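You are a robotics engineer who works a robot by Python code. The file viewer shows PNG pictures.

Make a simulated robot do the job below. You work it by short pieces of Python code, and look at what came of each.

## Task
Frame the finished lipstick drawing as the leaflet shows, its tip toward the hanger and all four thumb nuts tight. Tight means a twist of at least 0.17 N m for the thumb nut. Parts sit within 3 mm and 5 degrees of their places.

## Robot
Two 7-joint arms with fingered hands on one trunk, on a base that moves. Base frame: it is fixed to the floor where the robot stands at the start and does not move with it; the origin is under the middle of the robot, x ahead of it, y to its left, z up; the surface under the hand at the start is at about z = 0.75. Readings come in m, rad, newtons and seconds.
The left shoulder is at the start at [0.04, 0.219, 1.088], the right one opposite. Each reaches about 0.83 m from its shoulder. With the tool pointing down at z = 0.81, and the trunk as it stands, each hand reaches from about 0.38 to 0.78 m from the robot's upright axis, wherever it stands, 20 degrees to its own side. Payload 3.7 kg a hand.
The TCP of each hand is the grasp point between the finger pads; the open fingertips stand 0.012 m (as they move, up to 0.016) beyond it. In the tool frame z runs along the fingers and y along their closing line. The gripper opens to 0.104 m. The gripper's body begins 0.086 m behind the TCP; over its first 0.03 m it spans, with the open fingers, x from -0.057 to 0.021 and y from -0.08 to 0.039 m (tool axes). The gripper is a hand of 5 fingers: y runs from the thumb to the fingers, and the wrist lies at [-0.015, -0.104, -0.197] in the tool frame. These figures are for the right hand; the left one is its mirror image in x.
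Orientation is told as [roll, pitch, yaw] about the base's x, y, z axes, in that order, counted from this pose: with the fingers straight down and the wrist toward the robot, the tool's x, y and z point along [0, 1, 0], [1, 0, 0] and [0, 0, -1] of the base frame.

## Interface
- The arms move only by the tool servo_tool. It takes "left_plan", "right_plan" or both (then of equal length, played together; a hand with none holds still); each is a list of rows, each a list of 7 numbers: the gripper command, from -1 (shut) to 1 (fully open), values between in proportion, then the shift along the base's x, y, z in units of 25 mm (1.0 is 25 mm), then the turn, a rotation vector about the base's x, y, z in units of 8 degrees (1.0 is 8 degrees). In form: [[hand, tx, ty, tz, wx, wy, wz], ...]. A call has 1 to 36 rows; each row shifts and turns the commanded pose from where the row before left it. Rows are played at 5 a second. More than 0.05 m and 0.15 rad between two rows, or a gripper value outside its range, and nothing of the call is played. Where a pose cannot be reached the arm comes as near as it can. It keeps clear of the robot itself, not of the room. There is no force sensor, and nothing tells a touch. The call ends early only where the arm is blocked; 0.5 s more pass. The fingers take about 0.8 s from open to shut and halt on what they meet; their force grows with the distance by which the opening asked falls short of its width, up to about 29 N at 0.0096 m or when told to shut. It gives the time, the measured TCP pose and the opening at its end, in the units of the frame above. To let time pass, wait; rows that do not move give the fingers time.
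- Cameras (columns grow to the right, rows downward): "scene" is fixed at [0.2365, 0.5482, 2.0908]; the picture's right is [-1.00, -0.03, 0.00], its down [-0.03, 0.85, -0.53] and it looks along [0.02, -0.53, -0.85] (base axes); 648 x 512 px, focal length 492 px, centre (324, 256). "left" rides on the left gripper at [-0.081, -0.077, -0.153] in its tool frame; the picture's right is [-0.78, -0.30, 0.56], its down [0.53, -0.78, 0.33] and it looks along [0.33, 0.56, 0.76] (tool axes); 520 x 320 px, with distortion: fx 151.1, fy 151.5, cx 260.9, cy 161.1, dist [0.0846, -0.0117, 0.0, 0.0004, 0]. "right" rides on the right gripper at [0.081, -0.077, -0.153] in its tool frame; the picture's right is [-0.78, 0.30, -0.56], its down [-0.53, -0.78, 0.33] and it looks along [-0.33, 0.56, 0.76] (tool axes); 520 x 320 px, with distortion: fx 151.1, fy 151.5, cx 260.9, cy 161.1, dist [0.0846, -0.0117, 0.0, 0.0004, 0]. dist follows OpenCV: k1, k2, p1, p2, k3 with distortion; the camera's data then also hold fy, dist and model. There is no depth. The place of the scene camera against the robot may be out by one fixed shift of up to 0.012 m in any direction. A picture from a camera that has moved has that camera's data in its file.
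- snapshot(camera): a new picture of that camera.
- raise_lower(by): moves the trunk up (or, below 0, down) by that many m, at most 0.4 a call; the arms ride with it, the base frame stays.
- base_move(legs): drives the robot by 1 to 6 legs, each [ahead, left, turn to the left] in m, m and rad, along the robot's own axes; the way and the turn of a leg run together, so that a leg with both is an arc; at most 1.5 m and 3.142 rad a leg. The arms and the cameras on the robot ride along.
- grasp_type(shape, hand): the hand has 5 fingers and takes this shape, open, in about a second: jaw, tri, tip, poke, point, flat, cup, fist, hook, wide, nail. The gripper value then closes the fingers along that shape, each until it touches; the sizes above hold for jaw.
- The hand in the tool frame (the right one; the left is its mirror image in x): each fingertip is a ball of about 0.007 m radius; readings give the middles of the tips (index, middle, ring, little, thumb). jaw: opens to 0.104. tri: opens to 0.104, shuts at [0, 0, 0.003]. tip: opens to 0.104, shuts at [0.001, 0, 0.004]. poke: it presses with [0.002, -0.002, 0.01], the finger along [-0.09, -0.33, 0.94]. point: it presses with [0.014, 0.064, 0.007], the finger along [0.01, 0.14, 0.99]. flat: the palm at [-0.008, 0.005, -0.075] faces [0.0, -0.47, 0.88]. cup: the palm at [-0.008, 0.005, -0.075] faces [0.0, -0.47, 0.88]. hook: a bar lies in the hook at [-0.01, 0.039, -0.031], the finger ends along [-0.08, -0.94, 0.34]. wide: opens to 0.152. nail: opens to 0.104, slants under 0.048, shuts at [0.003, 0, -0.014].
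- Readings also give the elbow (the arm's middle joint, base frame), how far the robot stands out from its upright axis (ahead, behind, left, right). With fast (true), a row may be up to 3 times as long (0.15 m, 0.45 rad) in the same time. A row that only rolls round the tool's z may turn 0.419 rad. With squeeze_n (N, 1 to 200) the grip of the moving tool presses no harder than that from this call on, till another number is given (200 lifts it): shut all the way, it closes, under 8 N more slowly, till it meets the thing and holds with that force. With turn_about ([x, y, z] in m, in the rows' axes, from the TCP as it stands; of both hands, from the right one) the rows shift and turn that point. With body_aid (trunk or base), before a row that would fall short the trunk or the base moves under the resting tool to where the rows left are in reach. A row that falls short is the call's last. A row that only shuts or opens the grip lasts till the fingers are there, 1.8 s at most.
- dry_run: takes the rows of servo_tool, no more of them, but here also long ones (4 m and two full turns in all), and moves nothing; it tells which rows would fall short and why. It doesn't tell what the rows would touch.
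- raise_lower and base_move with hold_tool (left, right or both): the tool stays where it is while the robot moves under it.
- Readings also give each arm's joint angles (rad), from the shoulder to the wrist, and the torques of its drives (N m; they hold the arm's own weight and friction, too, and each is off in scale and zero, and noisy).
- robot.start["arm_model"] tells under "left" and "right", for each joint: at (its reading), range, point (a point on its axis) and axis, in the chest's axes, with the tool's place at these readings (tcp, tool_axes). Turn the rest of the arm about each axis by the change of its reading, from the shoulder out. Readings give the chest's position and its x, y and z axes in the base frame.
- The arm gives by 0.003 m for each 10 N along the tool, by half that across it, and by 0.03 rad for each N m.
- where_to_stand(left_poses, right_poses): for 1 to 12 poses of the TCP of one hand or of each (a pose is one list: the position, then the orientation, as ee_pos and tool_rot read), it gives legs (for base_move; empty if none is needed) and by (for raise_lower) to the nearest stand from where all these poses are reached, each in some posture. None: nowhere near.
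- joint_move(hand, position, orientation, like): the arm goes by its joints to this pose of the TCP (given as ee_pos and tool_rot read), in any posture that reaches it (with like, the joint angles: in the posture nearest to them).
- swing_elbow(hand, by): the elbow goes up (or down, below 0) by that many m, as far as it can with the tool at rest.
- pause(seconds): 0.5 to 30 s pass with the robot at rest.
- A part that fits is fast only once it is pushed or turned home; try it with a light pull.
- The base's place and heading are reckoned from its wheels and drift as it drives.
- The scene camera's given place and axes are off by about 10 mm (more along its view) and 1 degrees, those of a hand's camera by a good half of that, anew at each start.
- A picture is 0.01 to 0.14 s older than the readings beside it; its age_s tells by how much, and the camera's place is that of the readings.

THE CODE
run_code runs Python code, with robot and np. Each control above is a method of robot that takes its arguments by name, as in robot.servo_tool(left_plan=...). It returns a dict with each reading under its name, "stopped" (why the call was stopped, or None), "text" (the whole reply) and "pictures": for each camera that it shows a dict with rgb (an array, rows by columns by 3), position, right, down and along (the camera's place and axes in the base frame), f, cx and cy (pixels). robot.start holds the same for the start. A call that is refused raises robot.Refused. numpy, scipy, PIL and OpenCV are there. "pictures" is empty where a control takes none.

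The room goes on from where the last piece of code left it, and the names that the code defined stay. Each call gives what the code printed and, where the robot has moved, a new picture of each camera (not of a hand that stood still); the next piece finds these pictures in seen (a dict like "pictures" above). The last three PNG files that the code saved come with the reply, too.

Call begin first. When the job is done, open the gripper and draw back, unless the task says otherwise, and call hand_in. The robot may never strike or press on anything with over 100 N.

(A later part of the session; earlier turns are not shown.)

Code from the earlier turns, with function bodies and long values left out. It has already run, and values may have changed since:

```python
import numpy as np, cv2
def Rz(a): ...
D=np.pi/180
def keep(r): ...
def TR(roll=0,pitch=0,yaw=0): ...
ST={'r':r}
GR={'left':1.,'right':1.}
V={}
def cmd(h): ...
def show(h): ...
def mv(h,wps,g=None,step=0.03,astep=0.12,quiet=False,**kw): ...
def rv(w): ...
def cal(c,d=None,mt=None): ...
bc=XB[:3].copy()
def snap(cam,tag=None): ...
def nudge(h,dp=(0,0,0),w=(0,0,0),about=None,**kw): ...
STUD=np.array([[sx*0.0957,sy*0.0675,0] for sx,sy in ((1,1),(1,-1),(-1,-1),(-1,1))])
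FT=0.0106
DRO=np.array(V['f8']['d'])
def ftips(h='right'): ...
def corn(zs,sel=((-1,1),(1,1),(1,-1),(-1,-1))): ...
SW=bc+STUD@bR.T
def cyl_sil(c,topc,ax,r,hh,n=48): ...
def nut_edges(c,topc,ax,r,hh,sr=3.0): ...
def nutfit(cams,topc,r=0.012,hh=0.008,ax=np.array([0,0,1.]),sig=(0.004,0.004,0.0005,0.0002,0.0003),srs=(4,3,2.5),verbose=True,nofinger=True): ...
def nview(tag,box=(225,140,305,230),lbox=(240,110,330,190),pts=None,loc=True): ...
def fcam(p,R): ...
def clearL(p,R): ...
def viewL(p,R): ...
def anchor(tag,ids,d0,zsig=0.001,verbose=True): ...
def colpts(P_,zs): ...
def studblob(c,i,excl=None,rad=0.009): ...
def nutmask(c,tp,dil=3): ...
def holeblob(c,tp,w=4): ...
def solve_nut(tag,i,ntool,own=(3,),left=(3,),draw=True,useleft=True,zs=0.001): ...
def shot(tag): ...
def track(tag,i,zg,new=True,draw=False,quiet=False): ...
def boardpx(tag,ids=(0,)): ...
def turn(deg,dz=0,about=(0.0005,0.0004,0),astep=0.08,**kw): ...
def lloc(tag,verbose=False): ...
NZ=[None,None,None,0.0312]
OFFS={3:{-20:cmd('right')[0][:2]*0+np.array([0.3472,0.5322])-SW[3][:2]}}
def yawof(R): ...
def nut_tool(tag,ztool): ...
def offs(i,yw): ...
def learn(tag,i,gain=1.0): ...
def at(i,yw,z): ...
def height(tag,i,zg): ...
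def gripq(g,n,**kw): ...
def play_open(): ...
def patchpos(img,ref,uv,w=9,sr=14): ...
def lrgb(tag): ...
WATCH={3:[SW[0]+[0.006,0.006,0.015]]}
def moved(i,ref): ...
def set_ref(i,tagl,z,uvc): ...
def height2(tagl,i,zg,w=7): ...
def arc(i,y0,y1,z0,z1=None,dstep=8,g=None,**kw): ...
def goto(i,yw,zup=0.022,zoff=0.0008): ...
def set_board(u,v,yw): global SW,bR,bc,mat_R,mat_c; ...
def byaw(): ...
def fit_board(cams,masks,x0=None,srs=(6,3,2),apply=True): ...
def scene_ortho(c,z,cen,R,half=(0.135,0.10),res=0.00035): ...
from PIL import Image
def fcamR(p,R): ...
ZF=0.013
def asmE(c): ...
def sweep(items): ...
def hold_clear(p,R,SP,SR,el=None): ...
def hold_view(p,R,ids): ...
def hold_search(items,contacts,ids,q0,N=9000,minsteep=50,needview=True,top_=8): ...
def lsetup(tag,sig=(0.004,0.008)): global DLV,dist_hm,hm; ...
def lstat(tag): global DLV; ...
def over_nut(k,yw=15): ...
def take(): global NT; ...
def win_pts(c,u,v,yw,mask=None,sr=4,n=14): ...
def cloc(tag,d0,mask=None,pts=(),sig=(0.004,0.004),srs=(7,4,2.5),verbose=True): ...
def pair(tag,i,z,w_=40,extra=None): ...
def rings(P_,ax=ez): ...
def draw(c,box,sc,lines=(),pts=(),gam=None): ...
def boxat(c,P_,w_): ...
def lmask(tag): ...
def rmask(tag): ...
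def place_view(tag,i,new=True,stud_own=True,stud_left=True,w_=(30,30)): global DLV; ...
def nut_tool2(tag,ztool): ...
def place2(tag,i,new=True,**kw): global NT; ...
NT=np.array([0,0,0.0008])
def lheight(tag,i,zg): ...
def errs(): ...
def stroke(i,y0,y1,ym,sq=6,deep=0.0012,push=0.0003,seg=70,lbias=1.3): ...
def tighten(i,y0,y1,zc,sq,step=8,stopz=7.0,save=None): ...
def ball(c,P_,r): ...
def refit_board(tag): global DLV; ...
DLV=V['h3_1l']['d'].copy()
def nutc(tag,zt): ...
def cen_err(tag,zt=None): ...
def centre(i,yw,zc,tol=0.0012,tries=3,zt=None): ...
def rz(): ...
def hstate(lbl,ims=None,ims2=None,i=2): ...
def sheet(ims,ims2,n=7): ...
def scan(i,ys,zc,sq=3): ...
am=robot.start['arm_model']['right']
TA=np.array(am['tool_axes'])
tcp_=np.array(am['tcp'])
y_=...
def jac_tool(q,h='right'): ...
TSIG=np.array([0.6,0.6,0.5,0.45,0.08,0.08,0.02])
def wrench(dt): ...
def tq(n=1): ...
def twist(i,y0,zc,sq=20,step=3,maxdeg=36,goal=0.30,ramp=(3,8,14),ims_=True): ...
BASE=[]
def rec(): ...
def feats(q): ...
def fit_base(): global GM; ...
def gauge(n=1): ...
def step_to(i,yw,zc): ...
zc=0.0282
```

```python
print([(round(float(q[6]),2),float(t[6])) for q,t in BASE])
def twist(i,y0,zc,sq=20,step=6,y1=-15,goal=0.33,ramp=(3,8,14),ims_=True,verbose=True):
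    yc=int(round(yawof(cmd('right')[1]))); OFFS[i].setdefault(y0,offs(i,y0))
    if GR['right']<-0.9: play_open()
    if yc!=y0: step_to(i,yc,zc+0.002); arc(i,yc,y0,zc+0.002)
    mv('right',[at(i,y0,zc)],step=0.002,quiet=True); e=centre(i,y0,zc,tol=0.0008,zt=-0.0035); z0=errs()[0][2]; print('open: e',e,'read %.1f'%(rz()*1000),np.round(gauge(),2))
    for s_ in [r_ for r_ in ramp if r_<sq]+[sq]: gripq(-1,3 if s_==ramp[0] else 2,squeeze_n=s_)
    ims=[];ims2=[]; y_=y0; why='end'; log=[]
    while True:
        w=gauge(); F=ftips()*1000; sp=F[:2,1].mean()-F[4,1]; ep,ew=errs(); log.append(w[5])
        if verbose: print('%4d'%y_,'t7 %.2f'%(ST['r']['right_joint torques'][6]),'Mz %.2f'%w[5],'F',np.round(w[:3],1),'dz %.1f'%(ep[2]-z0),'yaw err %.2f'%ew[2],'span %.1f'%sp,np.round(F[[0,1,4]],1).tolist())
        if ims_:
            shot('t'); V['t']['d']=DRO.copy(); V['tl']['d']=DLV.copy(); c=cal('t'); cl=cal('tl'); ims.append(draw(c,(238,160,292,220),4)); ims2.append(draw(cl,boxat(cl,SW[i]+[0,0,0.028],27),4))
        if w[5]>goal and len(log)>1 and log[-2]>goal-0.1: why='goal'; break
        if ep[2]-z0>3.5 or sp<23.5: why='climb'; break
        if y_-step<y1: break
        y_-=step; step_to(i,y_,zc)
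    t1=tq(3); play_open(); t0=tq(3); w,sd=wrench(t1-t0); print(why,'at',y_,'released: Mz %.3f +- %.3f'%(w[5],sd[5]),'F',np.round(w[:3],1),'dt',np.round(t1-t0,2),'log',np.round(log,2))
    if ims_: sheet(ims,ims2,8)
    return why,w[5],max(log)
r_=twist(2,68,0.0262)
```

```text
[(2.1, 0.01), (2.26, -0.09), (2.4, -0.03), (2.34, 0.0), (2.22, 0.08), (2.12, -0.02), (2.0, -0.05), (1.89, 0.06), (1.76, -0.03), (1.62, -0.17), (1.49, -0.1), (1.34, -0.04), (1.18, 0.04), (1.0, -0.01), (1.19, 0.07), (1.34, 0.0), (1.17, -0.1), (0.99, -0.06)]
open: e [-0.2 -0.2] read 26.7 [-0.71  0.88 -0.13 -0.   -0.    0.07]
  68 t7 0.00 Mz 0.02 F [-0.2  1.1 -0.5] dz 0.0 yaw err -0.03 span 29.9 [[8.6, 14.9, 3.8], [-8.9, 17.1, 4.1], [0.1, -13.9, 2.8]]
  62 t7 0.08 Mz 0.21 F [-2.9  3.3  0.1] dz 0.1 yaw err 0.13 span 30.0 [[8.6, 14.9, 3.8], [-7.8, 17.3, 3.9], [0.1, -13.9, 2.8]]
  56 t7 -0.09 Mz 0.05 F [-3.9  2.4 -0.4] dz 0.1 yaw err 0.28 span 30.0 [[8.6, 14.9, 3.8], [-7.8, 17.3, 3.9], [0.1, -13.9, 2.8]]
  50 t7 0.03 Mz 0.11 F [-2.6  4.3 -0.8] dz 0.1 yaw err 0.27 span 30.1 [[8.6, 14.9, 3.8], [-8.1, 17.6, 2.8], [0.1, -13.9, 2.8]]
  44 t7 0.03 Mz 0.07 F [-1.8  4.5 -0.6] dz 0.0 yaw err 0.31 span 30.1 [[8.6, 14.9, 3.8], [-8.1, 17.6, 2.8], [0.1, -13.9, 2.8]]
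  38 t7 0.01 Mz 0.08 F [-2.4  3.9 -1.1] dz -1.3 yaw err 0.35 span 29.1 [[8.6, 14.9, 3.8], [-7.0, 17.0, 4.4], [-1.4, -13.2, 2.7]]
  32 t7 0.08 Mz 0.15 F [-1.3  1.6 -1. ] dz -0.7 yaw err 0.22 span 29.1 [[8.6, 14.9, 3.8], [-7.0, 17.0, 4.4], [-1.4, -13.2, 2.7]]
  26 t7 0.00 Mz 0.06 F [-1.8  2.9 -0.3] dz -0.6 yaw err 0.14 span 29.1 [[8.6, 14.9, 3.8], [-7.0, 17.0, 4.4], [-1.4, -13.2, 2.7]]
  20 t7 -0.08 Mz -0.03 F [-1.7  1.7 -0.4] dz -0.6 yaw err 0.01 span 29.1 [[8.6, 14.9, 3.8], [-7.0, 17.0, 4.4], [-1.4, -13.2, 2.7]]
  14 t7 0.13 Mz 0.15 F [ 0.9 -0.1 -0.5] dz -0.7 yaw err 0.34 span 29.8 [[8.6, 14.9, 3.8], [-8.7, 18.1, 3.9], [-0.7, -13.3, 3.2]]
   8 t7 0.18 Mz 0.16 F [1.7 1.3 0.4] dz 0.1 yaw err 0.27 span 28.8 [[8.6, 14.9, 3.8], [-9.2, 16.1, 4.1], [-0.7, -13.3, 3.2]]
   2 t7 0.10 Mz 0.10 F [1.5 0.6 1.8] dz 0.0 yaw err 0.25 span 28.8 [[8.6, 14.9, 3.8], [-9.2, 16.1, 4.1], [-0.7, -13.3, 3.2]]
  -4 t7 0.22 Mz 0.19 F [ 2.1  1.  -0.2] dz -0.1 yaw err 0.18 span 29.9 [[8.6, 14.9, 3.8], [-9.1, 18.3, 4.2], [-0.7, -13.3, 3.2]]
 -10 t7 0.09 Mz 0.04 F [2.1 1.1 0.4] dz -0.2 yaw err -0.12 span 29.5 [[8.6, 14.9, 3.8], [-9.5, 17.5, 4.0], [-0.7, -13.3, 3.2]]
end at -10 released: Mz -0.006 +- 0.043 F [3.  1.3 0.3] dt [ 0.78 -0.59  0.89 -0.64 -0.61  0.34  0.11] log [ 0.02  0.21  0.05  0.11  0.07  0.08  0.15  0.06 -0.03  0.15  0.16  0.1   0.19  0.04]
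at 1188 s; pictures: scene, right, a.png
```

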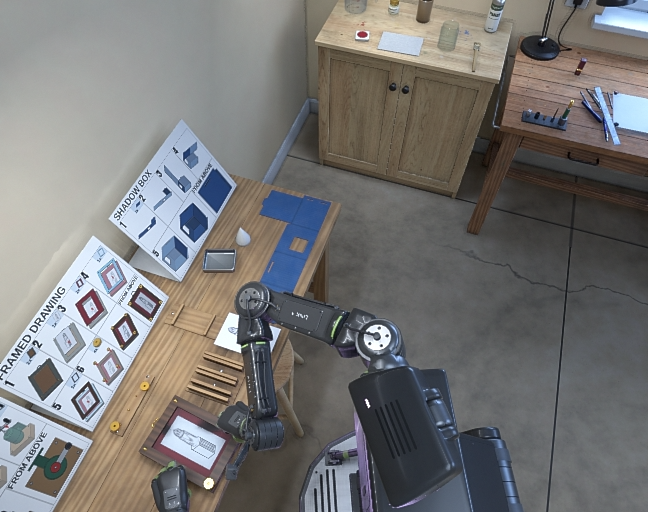

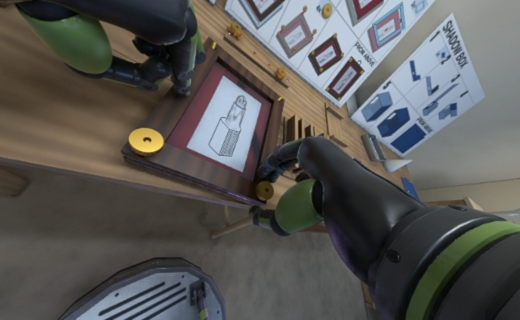

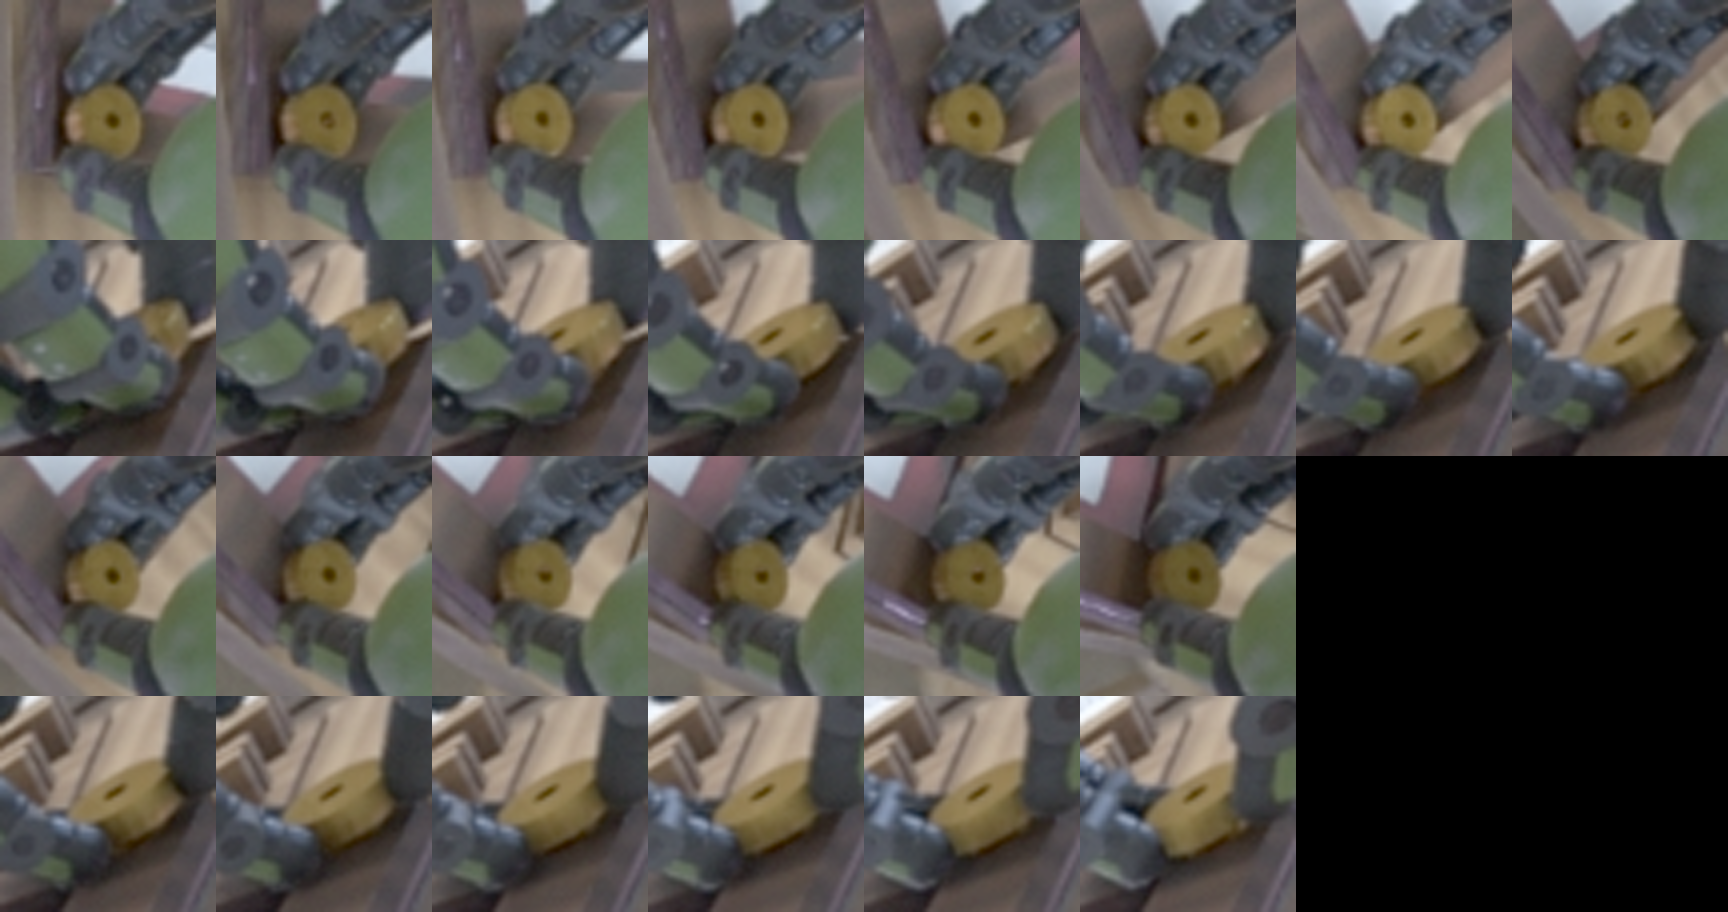

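```python
import inspect, time
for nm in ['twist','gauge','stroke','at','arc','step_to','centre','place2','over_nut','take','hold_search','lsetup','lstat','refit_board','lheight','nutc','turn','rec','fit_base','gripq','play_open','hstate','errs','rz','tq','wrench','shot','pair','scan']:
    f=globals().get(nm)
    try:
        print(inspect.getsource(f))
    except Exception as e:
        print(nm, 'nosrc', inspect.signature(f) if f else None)
```

```text
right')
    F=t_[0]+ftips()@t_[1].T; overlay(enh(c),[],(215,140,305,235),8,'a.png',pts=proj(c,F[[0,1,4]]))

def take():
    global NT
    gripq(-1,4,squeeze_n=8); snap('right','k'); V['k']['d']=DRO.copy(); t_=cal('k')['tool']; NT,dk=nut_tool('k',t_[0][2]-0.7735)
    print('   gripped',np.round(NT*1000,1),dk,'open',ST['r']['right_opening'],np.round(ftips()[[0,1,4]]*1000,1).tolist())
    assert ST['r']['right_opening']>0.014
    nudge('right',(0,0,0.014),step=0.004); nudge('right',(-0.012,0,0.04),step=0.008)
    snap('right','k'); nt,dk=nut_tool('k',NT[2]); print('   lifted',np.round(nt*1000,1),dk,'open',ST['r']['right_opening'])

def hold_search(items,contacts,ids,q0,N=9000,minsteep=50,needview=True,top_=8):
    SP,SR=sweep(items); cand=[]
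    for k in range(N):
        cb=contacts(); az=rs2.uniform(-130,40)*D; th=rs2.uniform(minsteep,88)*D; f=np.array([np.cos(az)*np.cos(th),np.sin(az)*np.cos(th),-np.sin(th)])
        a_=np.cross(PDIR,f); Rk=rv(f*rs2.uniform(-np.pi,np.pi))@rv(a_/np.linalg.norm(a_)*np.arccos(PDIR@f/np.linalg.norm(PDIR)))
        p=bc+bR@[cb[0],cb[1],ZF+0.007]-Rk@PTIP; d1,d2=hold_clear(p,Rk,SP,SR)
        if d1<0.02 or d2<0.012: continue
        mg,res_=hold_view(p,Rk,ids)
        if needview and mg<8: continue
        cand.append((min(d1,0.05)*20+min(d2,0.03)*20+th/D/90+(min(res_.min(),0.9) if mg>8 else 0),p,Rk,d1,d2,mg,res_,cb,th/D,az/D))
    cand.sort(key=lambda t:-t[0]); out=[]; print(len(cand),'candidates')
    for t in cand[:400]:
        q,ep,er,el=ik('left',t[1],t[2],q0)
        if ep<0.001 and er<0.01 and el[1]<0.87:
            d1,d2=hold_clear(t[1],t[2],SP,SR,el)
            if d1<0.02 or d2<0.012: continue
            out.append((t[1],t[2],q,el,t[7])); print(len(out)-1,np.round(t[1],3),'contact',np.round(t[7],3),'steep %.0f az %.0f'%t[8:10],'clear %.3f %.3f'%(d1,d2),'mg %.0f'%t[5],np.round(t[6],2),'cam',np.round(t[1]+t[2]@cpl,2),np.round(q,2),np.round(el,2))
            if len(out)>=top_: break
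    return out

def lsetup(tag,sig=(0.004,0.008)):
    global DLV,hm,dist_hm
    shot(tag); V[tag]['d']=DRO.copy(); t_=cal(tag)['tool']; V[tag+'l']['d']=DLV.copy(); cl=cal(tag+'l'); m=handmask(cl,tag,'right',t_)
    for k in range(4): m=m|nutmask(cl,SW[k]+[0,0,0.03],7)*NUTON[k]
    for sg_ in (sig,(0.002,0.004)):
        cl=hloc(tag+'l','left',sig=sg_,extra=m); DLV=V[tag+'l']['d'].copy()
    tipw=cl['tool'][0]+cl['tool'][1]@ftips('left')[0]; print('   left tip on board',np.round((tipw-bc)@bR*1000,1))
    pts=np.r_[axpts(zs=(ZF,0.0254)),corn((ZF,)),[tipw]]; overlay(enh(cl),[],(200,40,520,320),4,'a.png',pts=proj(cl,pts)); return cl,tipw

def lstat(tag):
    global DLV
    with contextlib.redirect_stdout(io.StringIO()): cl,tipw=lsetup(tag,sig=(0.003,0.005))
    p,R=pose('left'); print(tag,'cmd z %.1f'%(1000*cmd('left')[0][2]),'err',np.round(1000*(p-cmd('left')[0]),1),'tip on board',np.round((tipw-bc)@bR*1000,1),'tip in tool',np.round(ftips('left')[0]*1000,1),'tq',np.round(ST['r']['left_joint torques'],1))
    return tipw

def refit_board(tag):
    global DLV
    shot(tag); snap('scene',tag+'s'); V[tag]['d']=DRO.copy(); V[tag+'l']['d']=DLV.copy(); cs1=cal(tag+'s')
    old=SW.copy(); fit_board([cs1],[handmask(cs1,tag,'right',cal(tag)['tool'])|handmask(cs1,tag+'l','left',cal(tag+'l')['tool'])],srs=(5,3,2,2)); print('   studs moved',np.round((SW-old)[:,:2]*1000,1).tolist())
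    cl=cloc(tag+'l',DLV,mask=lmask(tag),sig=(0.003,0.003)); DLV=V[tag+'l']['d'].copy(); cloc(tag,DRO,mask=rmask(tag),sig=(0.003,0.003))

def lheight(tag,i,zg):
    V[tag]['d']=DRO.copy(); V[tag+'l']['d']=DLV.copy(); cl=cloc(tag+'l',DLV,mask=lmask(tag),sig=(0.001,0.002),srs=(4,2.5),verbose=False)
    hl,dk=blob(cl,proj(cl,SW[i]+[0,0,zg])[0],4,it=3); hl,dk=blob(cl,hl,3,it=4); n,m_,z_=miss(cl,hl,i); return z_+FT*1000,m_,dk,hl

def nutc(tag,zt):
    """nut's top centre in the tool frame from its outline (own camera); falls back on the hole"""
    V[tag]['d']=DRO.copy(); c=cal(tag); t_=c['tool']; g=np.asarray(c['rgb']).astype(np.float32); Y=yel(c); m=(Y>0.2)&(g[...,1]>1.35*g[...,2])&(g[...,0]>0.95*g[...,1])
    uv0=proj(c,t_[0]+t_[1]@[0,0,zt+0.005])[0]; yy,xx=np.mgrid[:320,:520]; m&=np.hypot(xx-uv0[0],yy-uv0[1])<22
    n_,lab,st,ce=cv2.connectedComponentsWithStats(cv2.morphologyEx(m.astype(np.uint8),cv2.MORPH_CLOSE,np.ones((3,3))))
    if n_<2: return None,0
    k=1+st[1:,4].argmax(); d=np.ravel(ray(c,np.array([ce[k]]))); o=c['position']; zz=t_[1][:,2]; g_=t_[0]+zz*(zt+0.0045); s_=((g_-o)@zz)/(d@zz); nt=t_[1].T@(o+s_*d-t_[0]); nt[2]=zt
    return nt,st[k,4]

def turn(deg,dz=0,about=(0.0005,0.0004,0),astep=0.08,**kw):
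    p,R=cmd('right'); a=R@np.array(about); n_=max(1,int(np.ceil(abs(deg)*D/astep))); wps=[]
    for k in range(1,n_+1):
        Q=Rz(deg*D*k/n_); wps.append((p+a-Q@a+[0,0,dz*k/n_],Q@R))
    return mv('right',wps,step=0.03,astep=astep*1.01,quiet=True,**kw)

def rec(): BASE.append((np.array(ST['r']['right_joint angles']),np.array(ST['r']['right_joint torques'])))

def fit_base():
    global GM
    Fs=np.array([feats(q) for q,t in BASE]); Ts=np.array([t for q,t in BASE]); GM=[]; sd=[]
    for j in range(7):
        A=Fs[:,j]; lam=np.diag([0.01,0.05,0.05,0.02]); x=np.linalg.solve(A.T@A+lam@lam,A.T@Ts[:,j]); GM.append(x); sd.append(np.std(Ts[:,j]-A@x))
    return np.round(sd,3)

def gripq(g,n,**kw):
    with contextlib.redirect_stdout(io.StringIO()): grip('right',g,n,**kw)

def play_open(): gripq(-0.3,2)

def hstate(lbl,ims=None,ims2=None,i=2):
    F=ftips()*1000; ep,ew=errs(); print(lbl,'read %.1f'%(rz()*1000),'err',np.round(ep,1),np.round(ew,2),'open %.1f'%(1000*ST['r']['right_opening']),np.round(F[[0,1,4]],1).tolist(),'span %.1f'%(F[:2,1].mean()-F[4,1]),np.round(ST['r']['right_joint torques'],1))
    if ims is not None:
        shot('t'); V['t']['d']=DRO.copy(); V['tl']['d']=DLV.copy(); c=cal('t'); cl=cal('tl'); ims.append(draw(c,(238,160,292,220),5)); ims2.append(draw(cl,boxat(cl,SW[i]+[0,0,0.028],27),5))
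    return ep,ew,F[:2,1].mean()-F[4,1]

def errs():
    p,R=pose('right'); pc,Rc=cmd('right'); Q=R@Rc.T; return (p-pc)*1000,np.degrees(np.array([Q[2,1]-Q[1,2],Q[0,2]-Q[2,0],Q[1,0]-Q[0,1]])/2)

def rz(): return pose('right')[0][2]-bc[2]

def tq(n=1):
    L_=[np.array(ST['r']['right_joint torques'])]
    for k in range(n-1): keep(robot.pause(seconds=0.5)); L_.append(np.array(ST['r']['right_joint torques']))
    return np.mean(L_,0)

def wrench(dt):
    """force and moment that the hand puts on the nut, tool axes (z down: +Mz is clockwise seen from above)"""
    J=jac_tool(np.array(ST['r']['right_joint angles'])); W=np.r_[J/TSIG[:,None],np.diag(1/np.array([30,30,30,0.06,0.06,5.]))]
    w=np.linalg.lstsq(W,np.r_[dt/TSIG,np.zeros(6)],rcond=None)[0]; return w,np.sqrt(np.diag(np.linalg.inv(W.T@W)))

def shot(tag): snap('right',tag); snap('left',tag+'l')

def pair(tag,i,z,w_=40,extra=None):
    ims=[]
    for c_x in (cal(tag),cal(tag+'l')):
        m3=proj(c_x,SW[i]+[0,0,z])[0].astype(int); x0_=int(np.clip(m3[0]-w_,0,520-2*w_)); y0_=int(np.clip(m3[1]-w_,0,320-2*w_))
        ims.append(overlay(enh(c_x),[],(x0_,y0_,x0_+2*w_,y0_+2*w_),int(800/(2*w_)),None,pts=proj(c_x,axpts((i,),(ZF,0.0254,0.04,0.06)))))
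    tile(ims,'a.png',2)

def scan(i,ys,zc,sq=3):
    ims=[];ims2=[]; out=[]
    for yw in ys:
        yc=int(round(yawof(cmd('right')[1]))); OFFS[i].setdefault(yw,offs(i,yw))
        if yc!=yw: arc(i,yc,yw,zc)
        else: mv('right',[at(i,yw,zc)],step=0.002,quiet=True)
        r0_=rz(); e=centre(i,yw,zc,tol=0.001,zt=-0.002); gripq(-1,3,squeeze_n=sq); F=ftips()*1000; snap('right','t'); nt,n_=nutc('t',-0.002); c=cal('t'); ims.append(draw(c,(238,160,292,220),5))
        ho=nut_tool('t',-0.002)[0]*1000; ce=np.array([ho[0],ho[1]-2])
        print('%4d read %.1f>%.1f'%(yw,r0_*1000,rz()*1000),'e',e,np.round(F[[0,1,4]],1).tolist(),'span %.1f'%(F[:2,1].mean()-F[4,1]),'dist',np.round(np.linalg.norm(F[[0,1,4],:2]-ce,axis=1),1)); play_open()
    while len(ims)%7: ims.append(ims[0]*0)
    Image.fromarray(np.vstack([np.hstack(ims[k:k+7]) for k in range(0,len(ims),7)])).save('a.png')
at 1188 s; pictures: none, as the robot has not moved
```

```python
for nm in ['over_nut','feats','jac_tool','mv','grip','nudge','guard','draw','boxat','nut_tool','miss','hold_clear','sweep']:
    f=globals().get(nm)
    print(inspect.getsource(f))
print(OFFS,NZ,WATCH,TSIG,NT,FT)
show()
```

```text
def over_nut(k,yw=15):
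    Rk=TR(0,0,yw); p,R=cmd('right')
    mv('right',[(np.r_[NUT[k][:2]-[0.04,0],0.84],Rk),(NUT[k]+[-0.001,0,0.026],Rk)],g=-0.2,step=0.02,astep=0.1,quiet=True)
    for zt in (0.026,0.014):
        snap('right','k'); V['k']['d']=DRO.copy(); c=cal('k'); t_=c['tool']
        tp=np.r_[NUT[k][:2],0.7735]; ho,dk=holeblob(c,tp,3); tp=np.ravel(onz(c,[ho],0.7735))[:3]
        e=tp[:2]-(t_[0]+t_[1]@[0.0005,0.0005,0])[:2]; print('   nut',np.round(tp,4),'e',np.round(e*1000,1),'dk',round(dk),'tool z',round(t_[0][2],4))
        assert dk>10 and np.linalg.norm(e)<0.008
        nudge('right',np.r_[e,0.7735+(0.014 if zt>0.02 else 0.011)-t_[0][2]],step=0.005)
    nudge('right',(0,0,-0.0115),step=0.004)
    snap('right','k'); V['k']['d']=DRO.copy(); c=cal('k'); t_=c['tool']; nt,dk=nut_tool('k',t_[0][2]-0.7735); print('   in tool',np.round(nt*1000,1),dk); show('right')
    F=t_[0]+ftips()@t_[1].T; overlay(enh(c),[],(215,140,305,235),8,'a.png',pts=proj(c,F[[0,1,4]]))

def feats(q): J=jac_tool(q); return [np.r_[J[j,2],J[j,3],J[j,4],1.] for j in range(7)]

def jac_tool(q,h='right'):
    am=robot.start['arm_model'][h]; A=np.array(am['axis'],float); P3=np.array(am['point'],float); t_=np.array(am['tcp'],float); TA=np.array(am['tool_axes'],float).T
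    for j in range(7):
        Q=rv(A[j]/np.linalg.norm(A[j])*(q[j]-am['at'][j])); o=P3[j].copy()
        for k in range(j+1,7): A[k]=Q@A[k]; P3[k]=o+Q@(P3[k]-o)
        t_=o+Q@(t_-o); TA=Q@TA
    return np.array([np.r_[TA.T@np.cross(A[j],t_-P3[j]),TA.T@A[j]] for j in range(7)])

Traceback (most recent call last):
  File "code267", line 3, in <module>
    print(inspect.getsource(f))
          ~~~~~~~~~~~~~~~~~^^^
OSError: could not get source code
at 1188 s; pictures: none, as the robot has not moved
```

```python
print(OFFS,NZ,WATCH,TSIG,NT,FT)
show('right'); show('left')
shot('t'); snap('scene','ts')
Image.fromarray(np.vstack([np.asarray(cal('t')['rgb']),np.asarray(cal('tl')['rgb'])])).resize((1040,1280),Image.LANCZOS).save('a.png')
Image.fromarray(np.asarray(cal('ts')['rgb'])).resize((1296,1024),Image.LANCZOS).save('b.png')
```

```text
{3: {-20: array([0.0021, 0.0002]), 40: array([0.002 , 0.0011]), 120: array([0.0009, 0.0018]), 115: array([0.0002, 0.0002])}, 2: {-15: array([ 0.    , -0.0025]), 15: array([-0.0003, -0.0021]), 120: array([ 0.0014, -0.005 ]), -10: array([ 0.001 , -0.0011]), 0: array([ 0.0007, -0.0015]), 10: array([ 0.0014, -0.0027]), 20: array([ 0.002 , -0.0038]), 30: array([ 0.0017, -0.0039]), 40: array([ 0.0012, -0.0035]), 50: array([ 0.0003, -0.004 ]), 60: array([-0.    , -0.0047]), 70: array([-0.001 , -0.0041]), 80: array([-0.0017, -0.0046]), 90: array([-0.0009, -0.0053]), 100: array([-0.0011, -0.0047]), 110: array([ 0.0011, -0.0053]), 68: array([-0.0015, -0.0047])}} [None, None, 0.02879999999999999, np.float64(0.02751305)] {3: [array([0.5432, 0.5423, 0.7811])], 2: [array([0.3346, 0.5398, 0.7941])], 1: [array([0.3346, 0.5398, 0.7941])]} [0.6  0.6  0.5  0.45 0.08 0.08 0.02] [0.     0.     0.0008] 0.0106
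right p [0.3289 0.4102 0.7927] rpy [-0.4  0.1 -9.8] err [-0.1  0.9  0.4 -0.4  0.2  0.2] open 0.0369 q [ 1.33  0.57 -1.79  2.2   0.72 -1.86  2.3 ] t 1187.7
left p [0.4098 0.5437 0.7883] rpy [  2.7 -28.5 -49.4] err [ 4.4  0.5  4.5 -0.1 -0.2 -0.1] open 0.0002 q [ 1.14  0.48 -1.56  1.4   2.23 -0.35 -1.17] t 1187.7
at 1188 s; pictures: a.png, b.png
```

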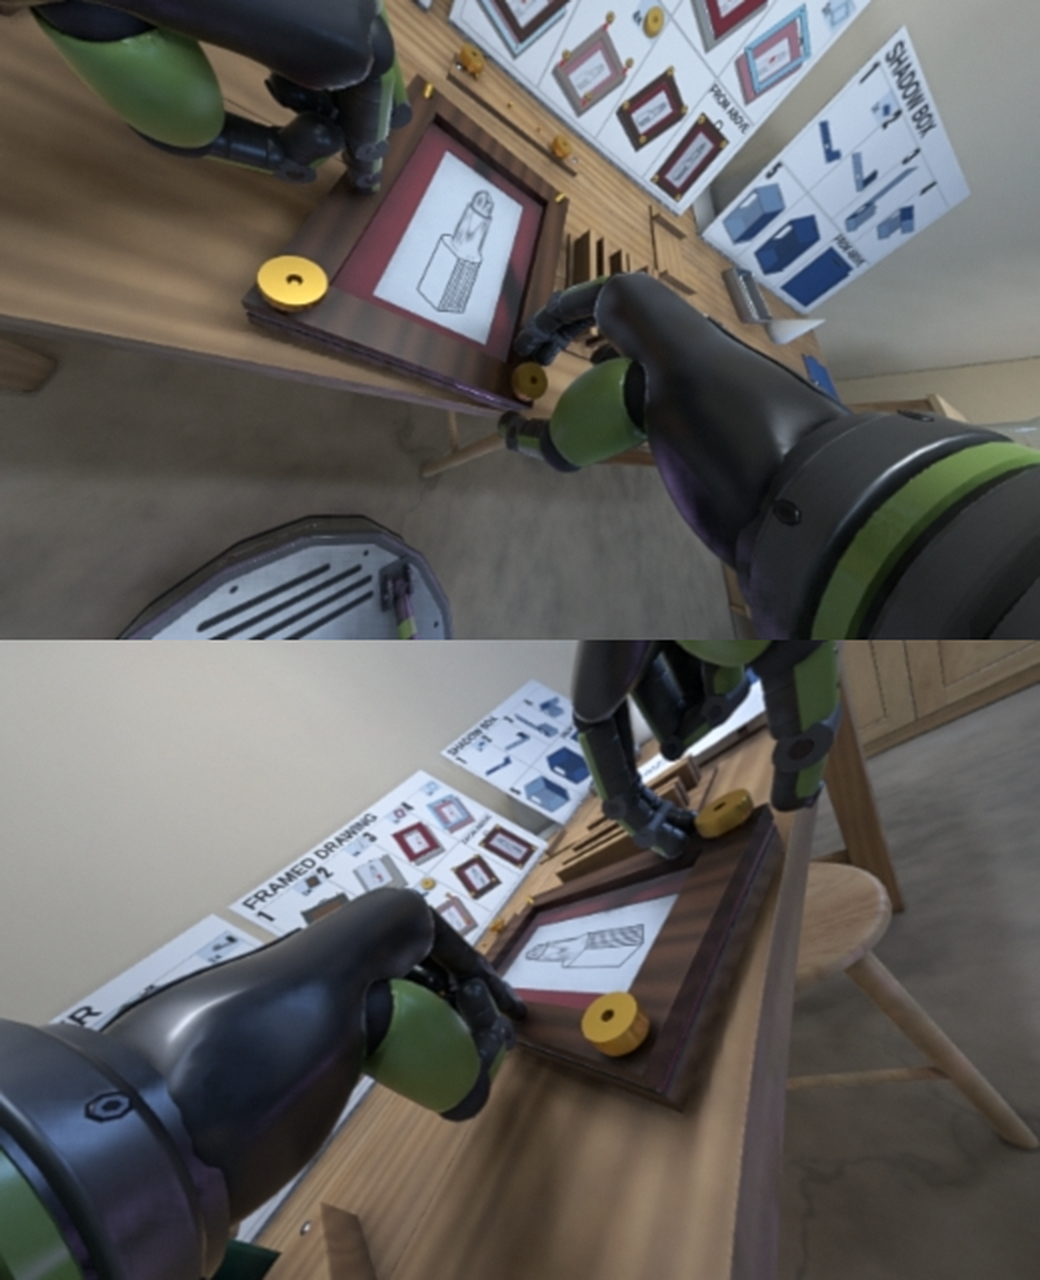

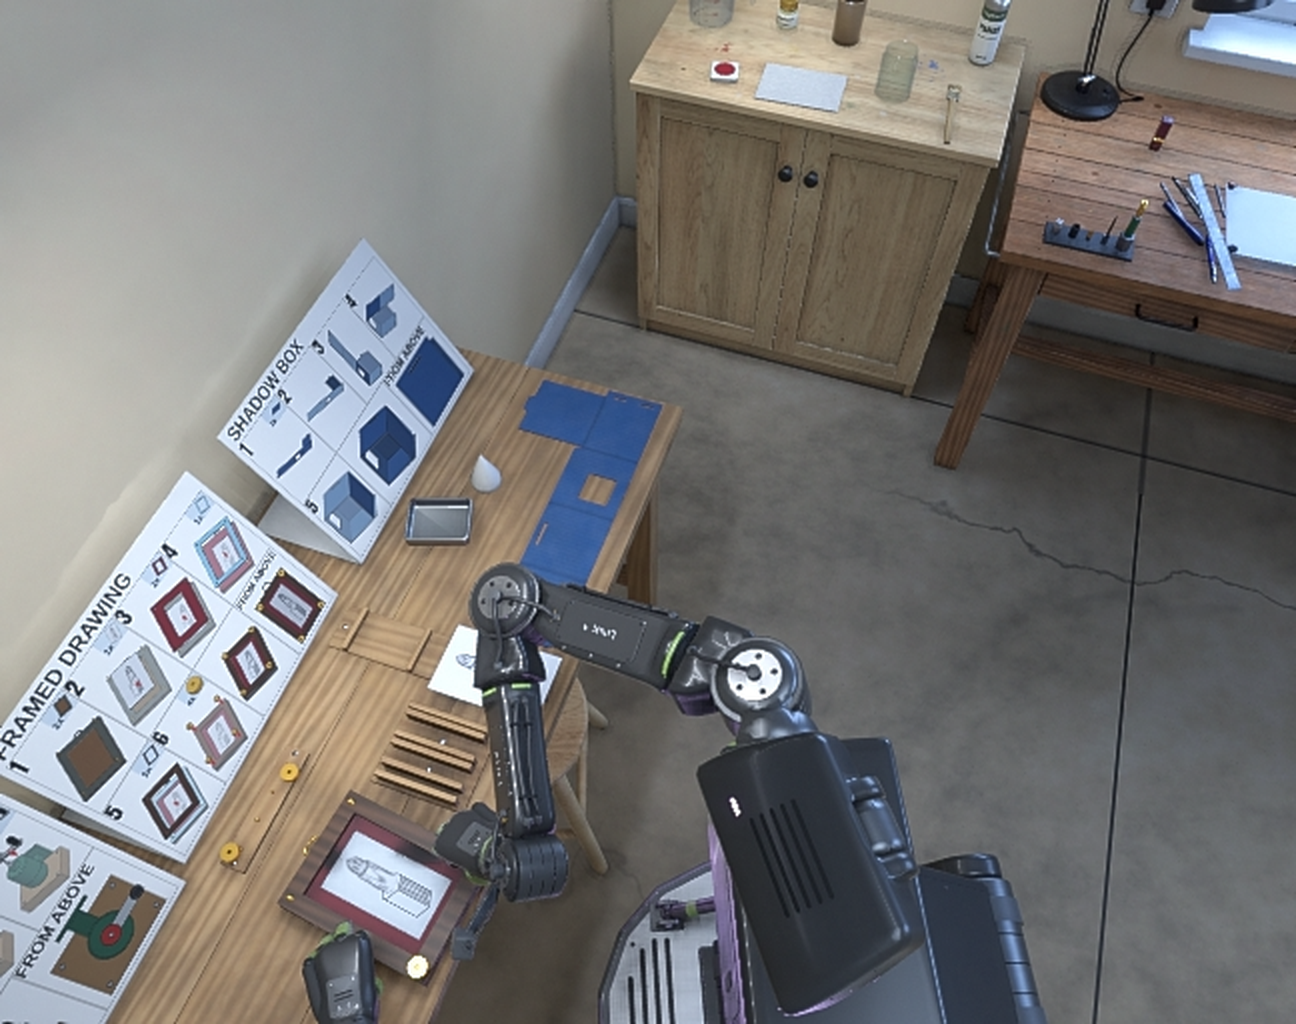

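```python
def cycle(i,y0,zc,**kw):
    shot('ref'); z_,m_,dk,hl=lheight('ref',i,NZ[i]+0.0013); t0=ST['r']['time_s']
    why,mz,mx=twist(i,y0,zc,verbose=False,**kw); d_,q_=moved(i,'refl')
    print('   height before %.2f side %.1f'%(z_,m_),'moved',round(d_,2),round(q_,2),'dt',round(ST['r']['time_s']-t0,1)); return why,mz,d_,q_
for k in range(2):
    r=cycle(2,90,0.0262,step=7,ims_=(k==1))
    if r[0]!='end' or r[1]>0.12 or r[2]>3: break
```

```text
open: e [-0.1 -0.1] read 26.9 [-0.21 -0.41  0.99  0.    0.    0.01]
climb at 69 released: Mz -0.066 +- 0.043 F [-2.2 -1.7 -0.6] dt [ 0.39  0.95 -0.01 -0.98 -0.1  -0.48 -0.14] log [0.07 0.08 0.06 0.08]
   height before 30.40 side 2.8 moved 12.41 0.78 dt 15.0
at 1203 s; pictures: scene, right
```

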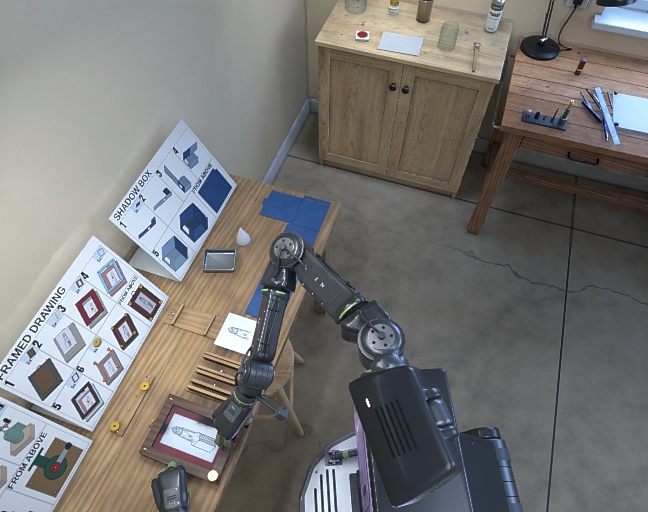

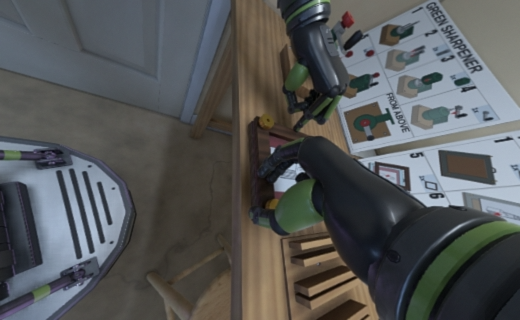

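```python
shot('t'); snap('scene','ts'); V['t']['d']=DRO.copy(); V['tl']['d']=DLV.copy()
hstate('now')
a=draw(cal('refl'),(240,40,440,260),4); b=draw(cal('tl'),(240,40,440,260),4)
Image.fromarray(np.hstack([a,b])).save('a.png')
Image.fromarray(draw(cal('t'),(200,90,340,260),6)).save('b.png')
Image.fromarray(np.asarray(cal('ts')['rgb'])[360:512,110:290]).resize((1080,912),Image.LANCZOS).save('c.png')
```

```text
now read 26.6 err [-1.   1.5  0.4] [ 0.01 -0.13  0.12] open 35.5 [[8.9, 25.6, 4.2], [-9.2, 25.5, 3.8], [0.6, -26.1, 2.5]] span 51.7 [10.7  1.2  4.6  2.  -0.4  0.5 -0. ]
at 1203 s; pictures: a.png, b.png, c.png
```

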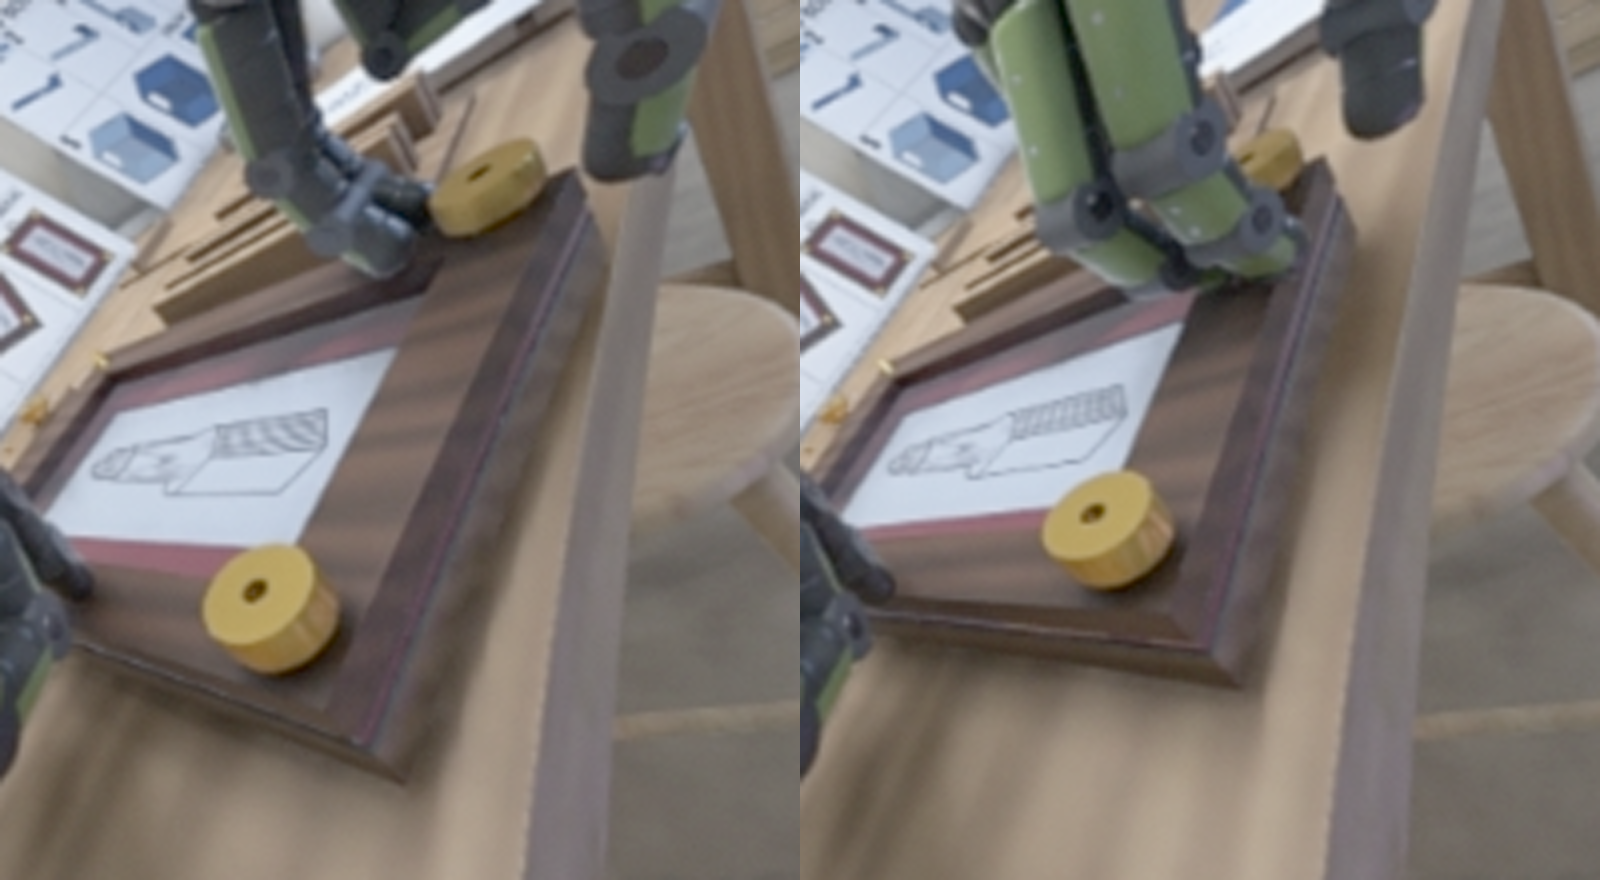

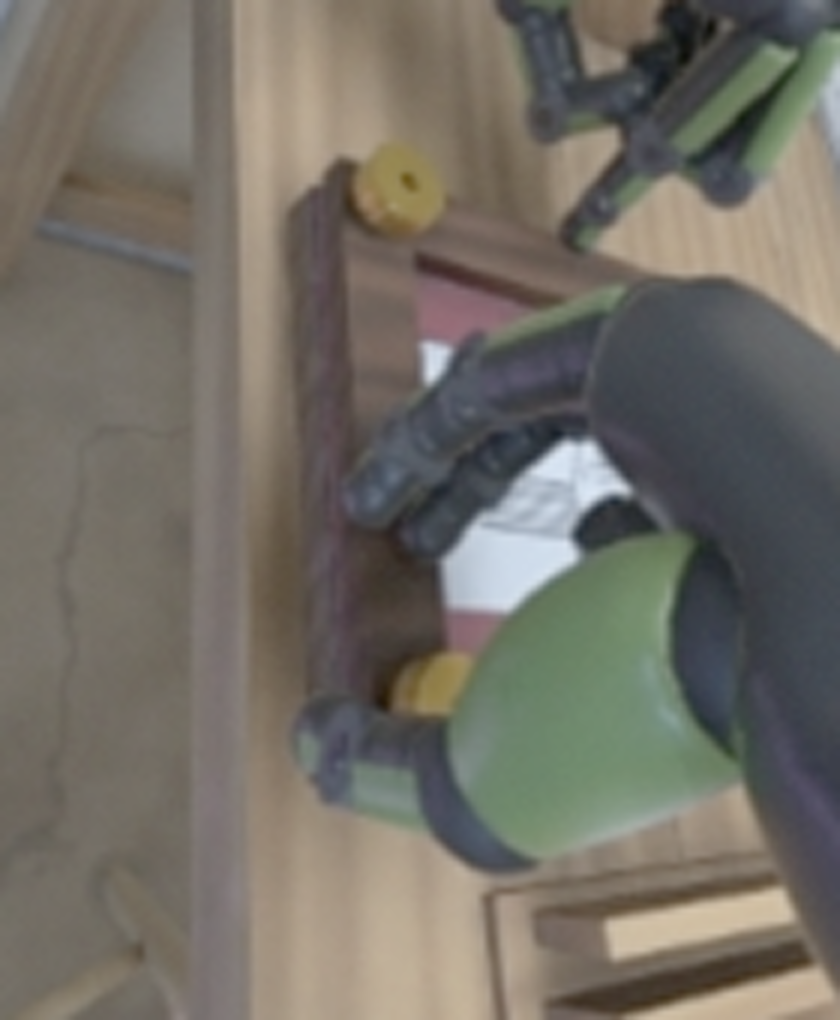

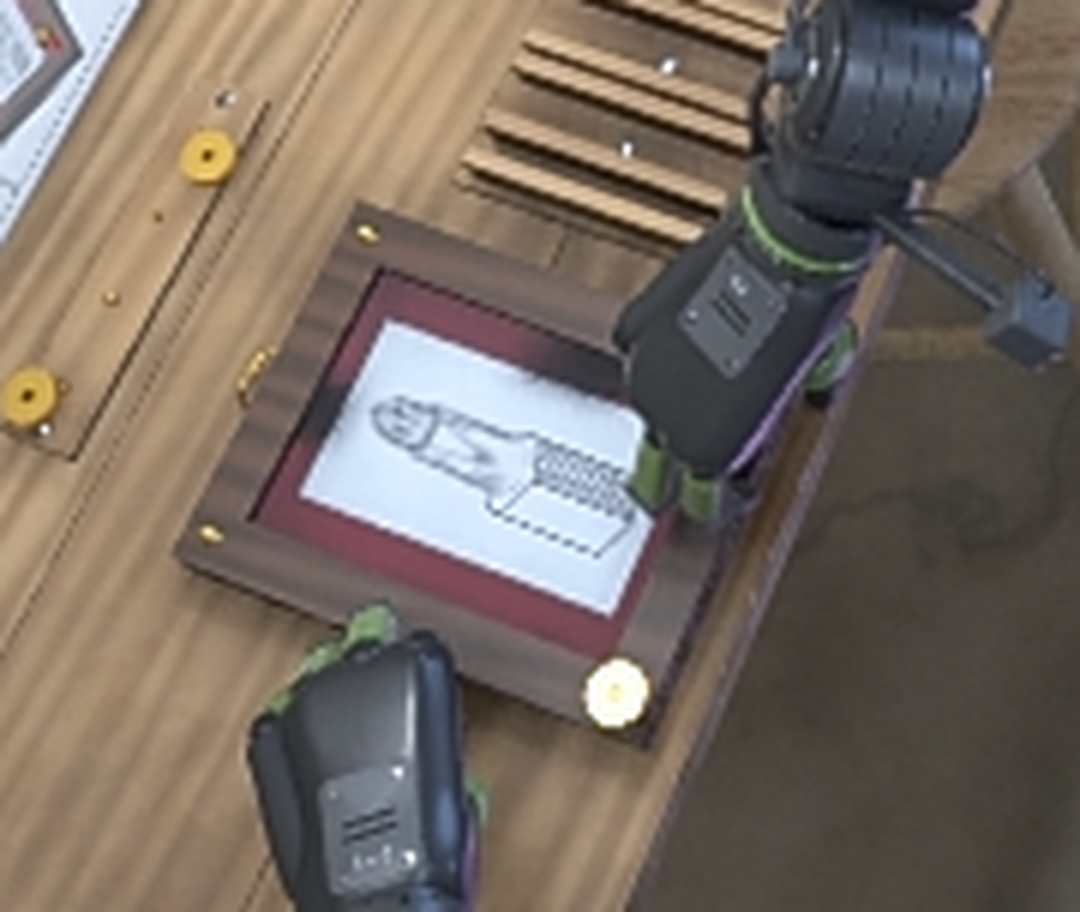

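```python
nudge('right',(0,0,0.035),step=0.006)
nudge('left',(0,0,0.018),step=0.004)
p,R=cmd('right'); mv('right',[(np.r_[p[:2]+[0,-0.01],p[2]+0.01],TR(0,0,15))],step=0.02,astep=0.14,quiet=True)
shot('r1'); snap('scene','r1s'); cs1=cal('r1s')
Image.fromarray(draw(cs1,(120,375,260,500),8,lines=[corn((ZF,))[[0,1,2,3,0]]]+[np.array([SW[k]+[0,0,ZF],SW[k]+[0,0,0.028]]) for k in range(4)])).save('a.png')
print(bc,SW)
```

```text
[0.427  0.4731 0.7661] [[0.5259 0.5358 0.7661]
 [0.5193 0.401  0.7661]
 [0.3281 0.4104 0.7661]
 [0.3347 0.5452 0.7661]]
at 1208 s; pictures: scene, right, left, a.png
```

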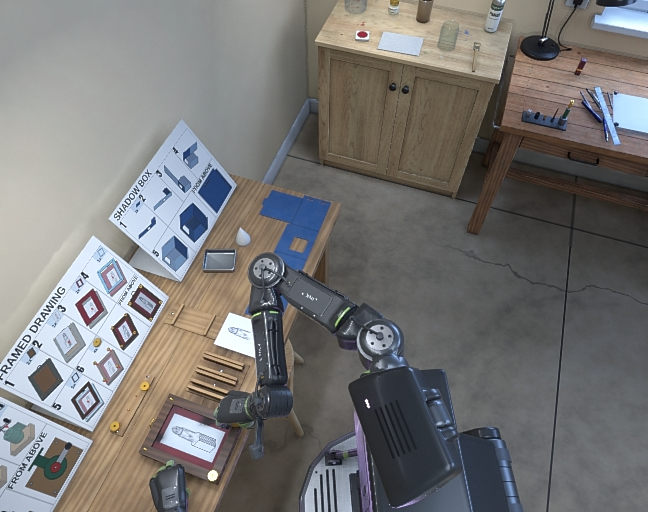

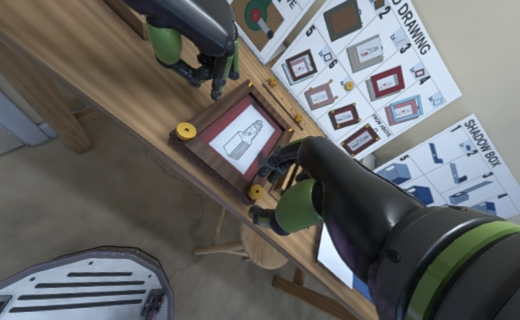

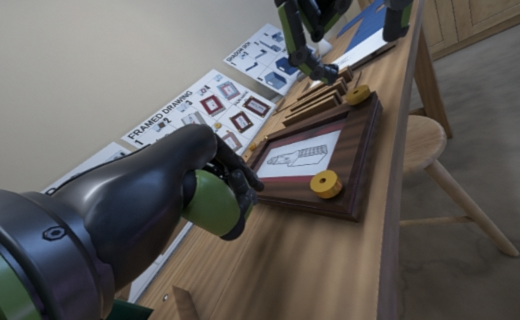

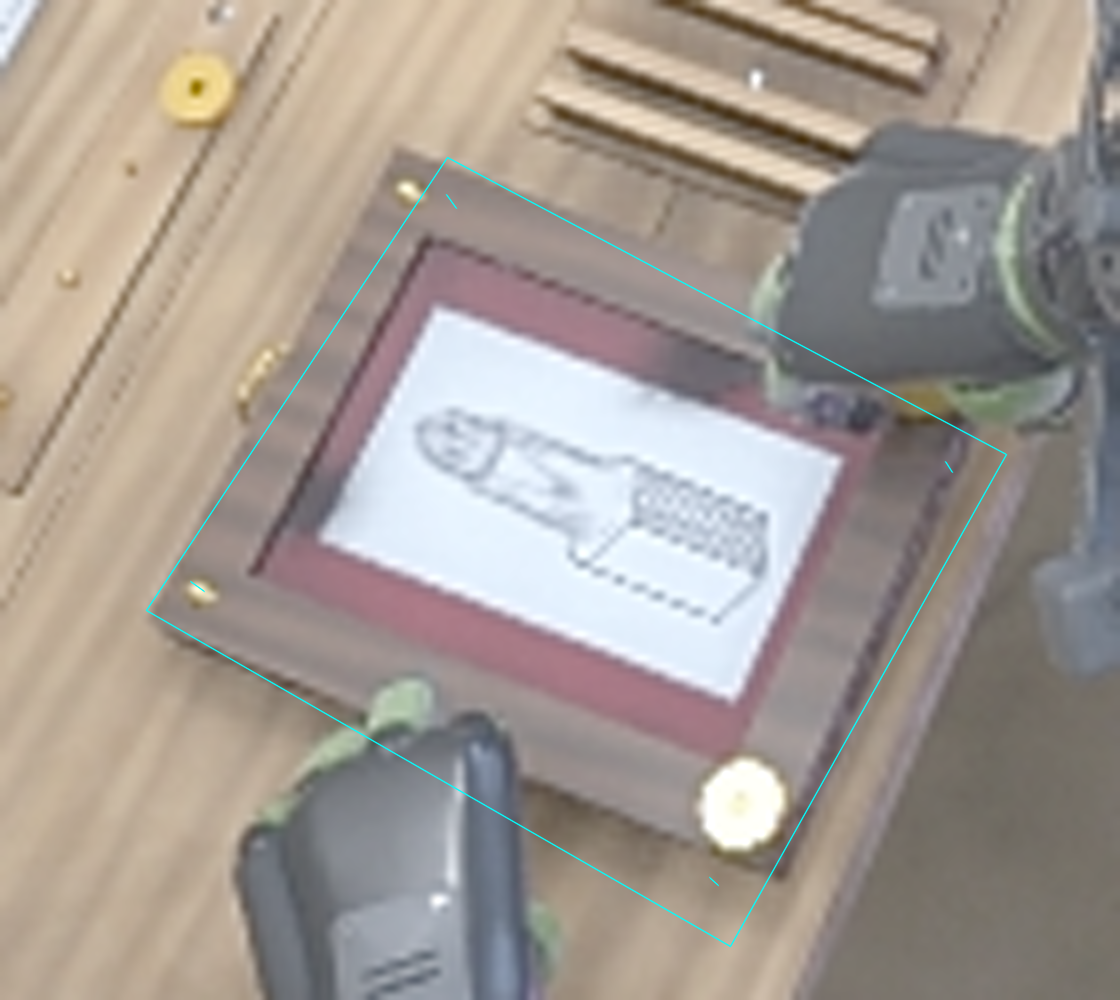

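```python
yw_=3.7*D; cen_=SW[0]-Rz(yw_)@STUD[0]; set_board(cen_[0],cen_[1],yw_)
refit_board('r1'); cs1=cal('r1s')
Image.fromarray(draw(cs1,(120,375,260,500),8,lines=[corn((ZF,))[[0,1,2,3,0]]]+[np.array([SW[k]+[0,0,ZF],SW[k]+[0,0,0.028]]) for k in range(4)])).save('a.png')
L_=[corn((ZF,))[[0,1,2,3,0]]]+[np.array([SW[k]+[0,0,ZF],SW[k]+[0,0,0.028]]) for k in range(4)]
Image.fromarray(np.hstack([draw(cal('r1'),(150,60,310,220),5,lines=L_),draw(cal('r1l'),(235,70,395,230),5,lines=L_)])).save('b.png')
print(bc,SW,DLV,DRO)
```

```text
board [435.6 463.3] yaw 3.96 n [43] med 0.22
   studs moved [[0.5, 1.4], [1.1, 1.5], [1.2, 0.6], [0.5, 0.5]]
   cloc r1l n 91 med 0.05 d [-1.9 -0.   0.2 -0.5  0.1 -0.3] sd [1.3 0.4 0.7 2.8 2.3 2.6] pts []
   cloc r1 n 150 med 0.06 d [-1.4 -0.2  1.9  0.7 -7.7 -0.8] sd [0.3 0.3 0.7 2.9 3.  1.6] pts []
[0.4356 0.4633 0.7661] [[0.5264 0.5372 0.7661]
 [0.5357 0.4026 0.7661]
 [0.3448 0.3893 0.7661]
 [0.3354 0.524  0.7661]] [-0.0047  0.0059  0.0052 -0.0009 -0.0032 -0.0043] [-0.0022  0.0015 -0.0002 -0.001  -0.0026 -0.0004]
at 1208 s; pictures: a.png, b.png
```

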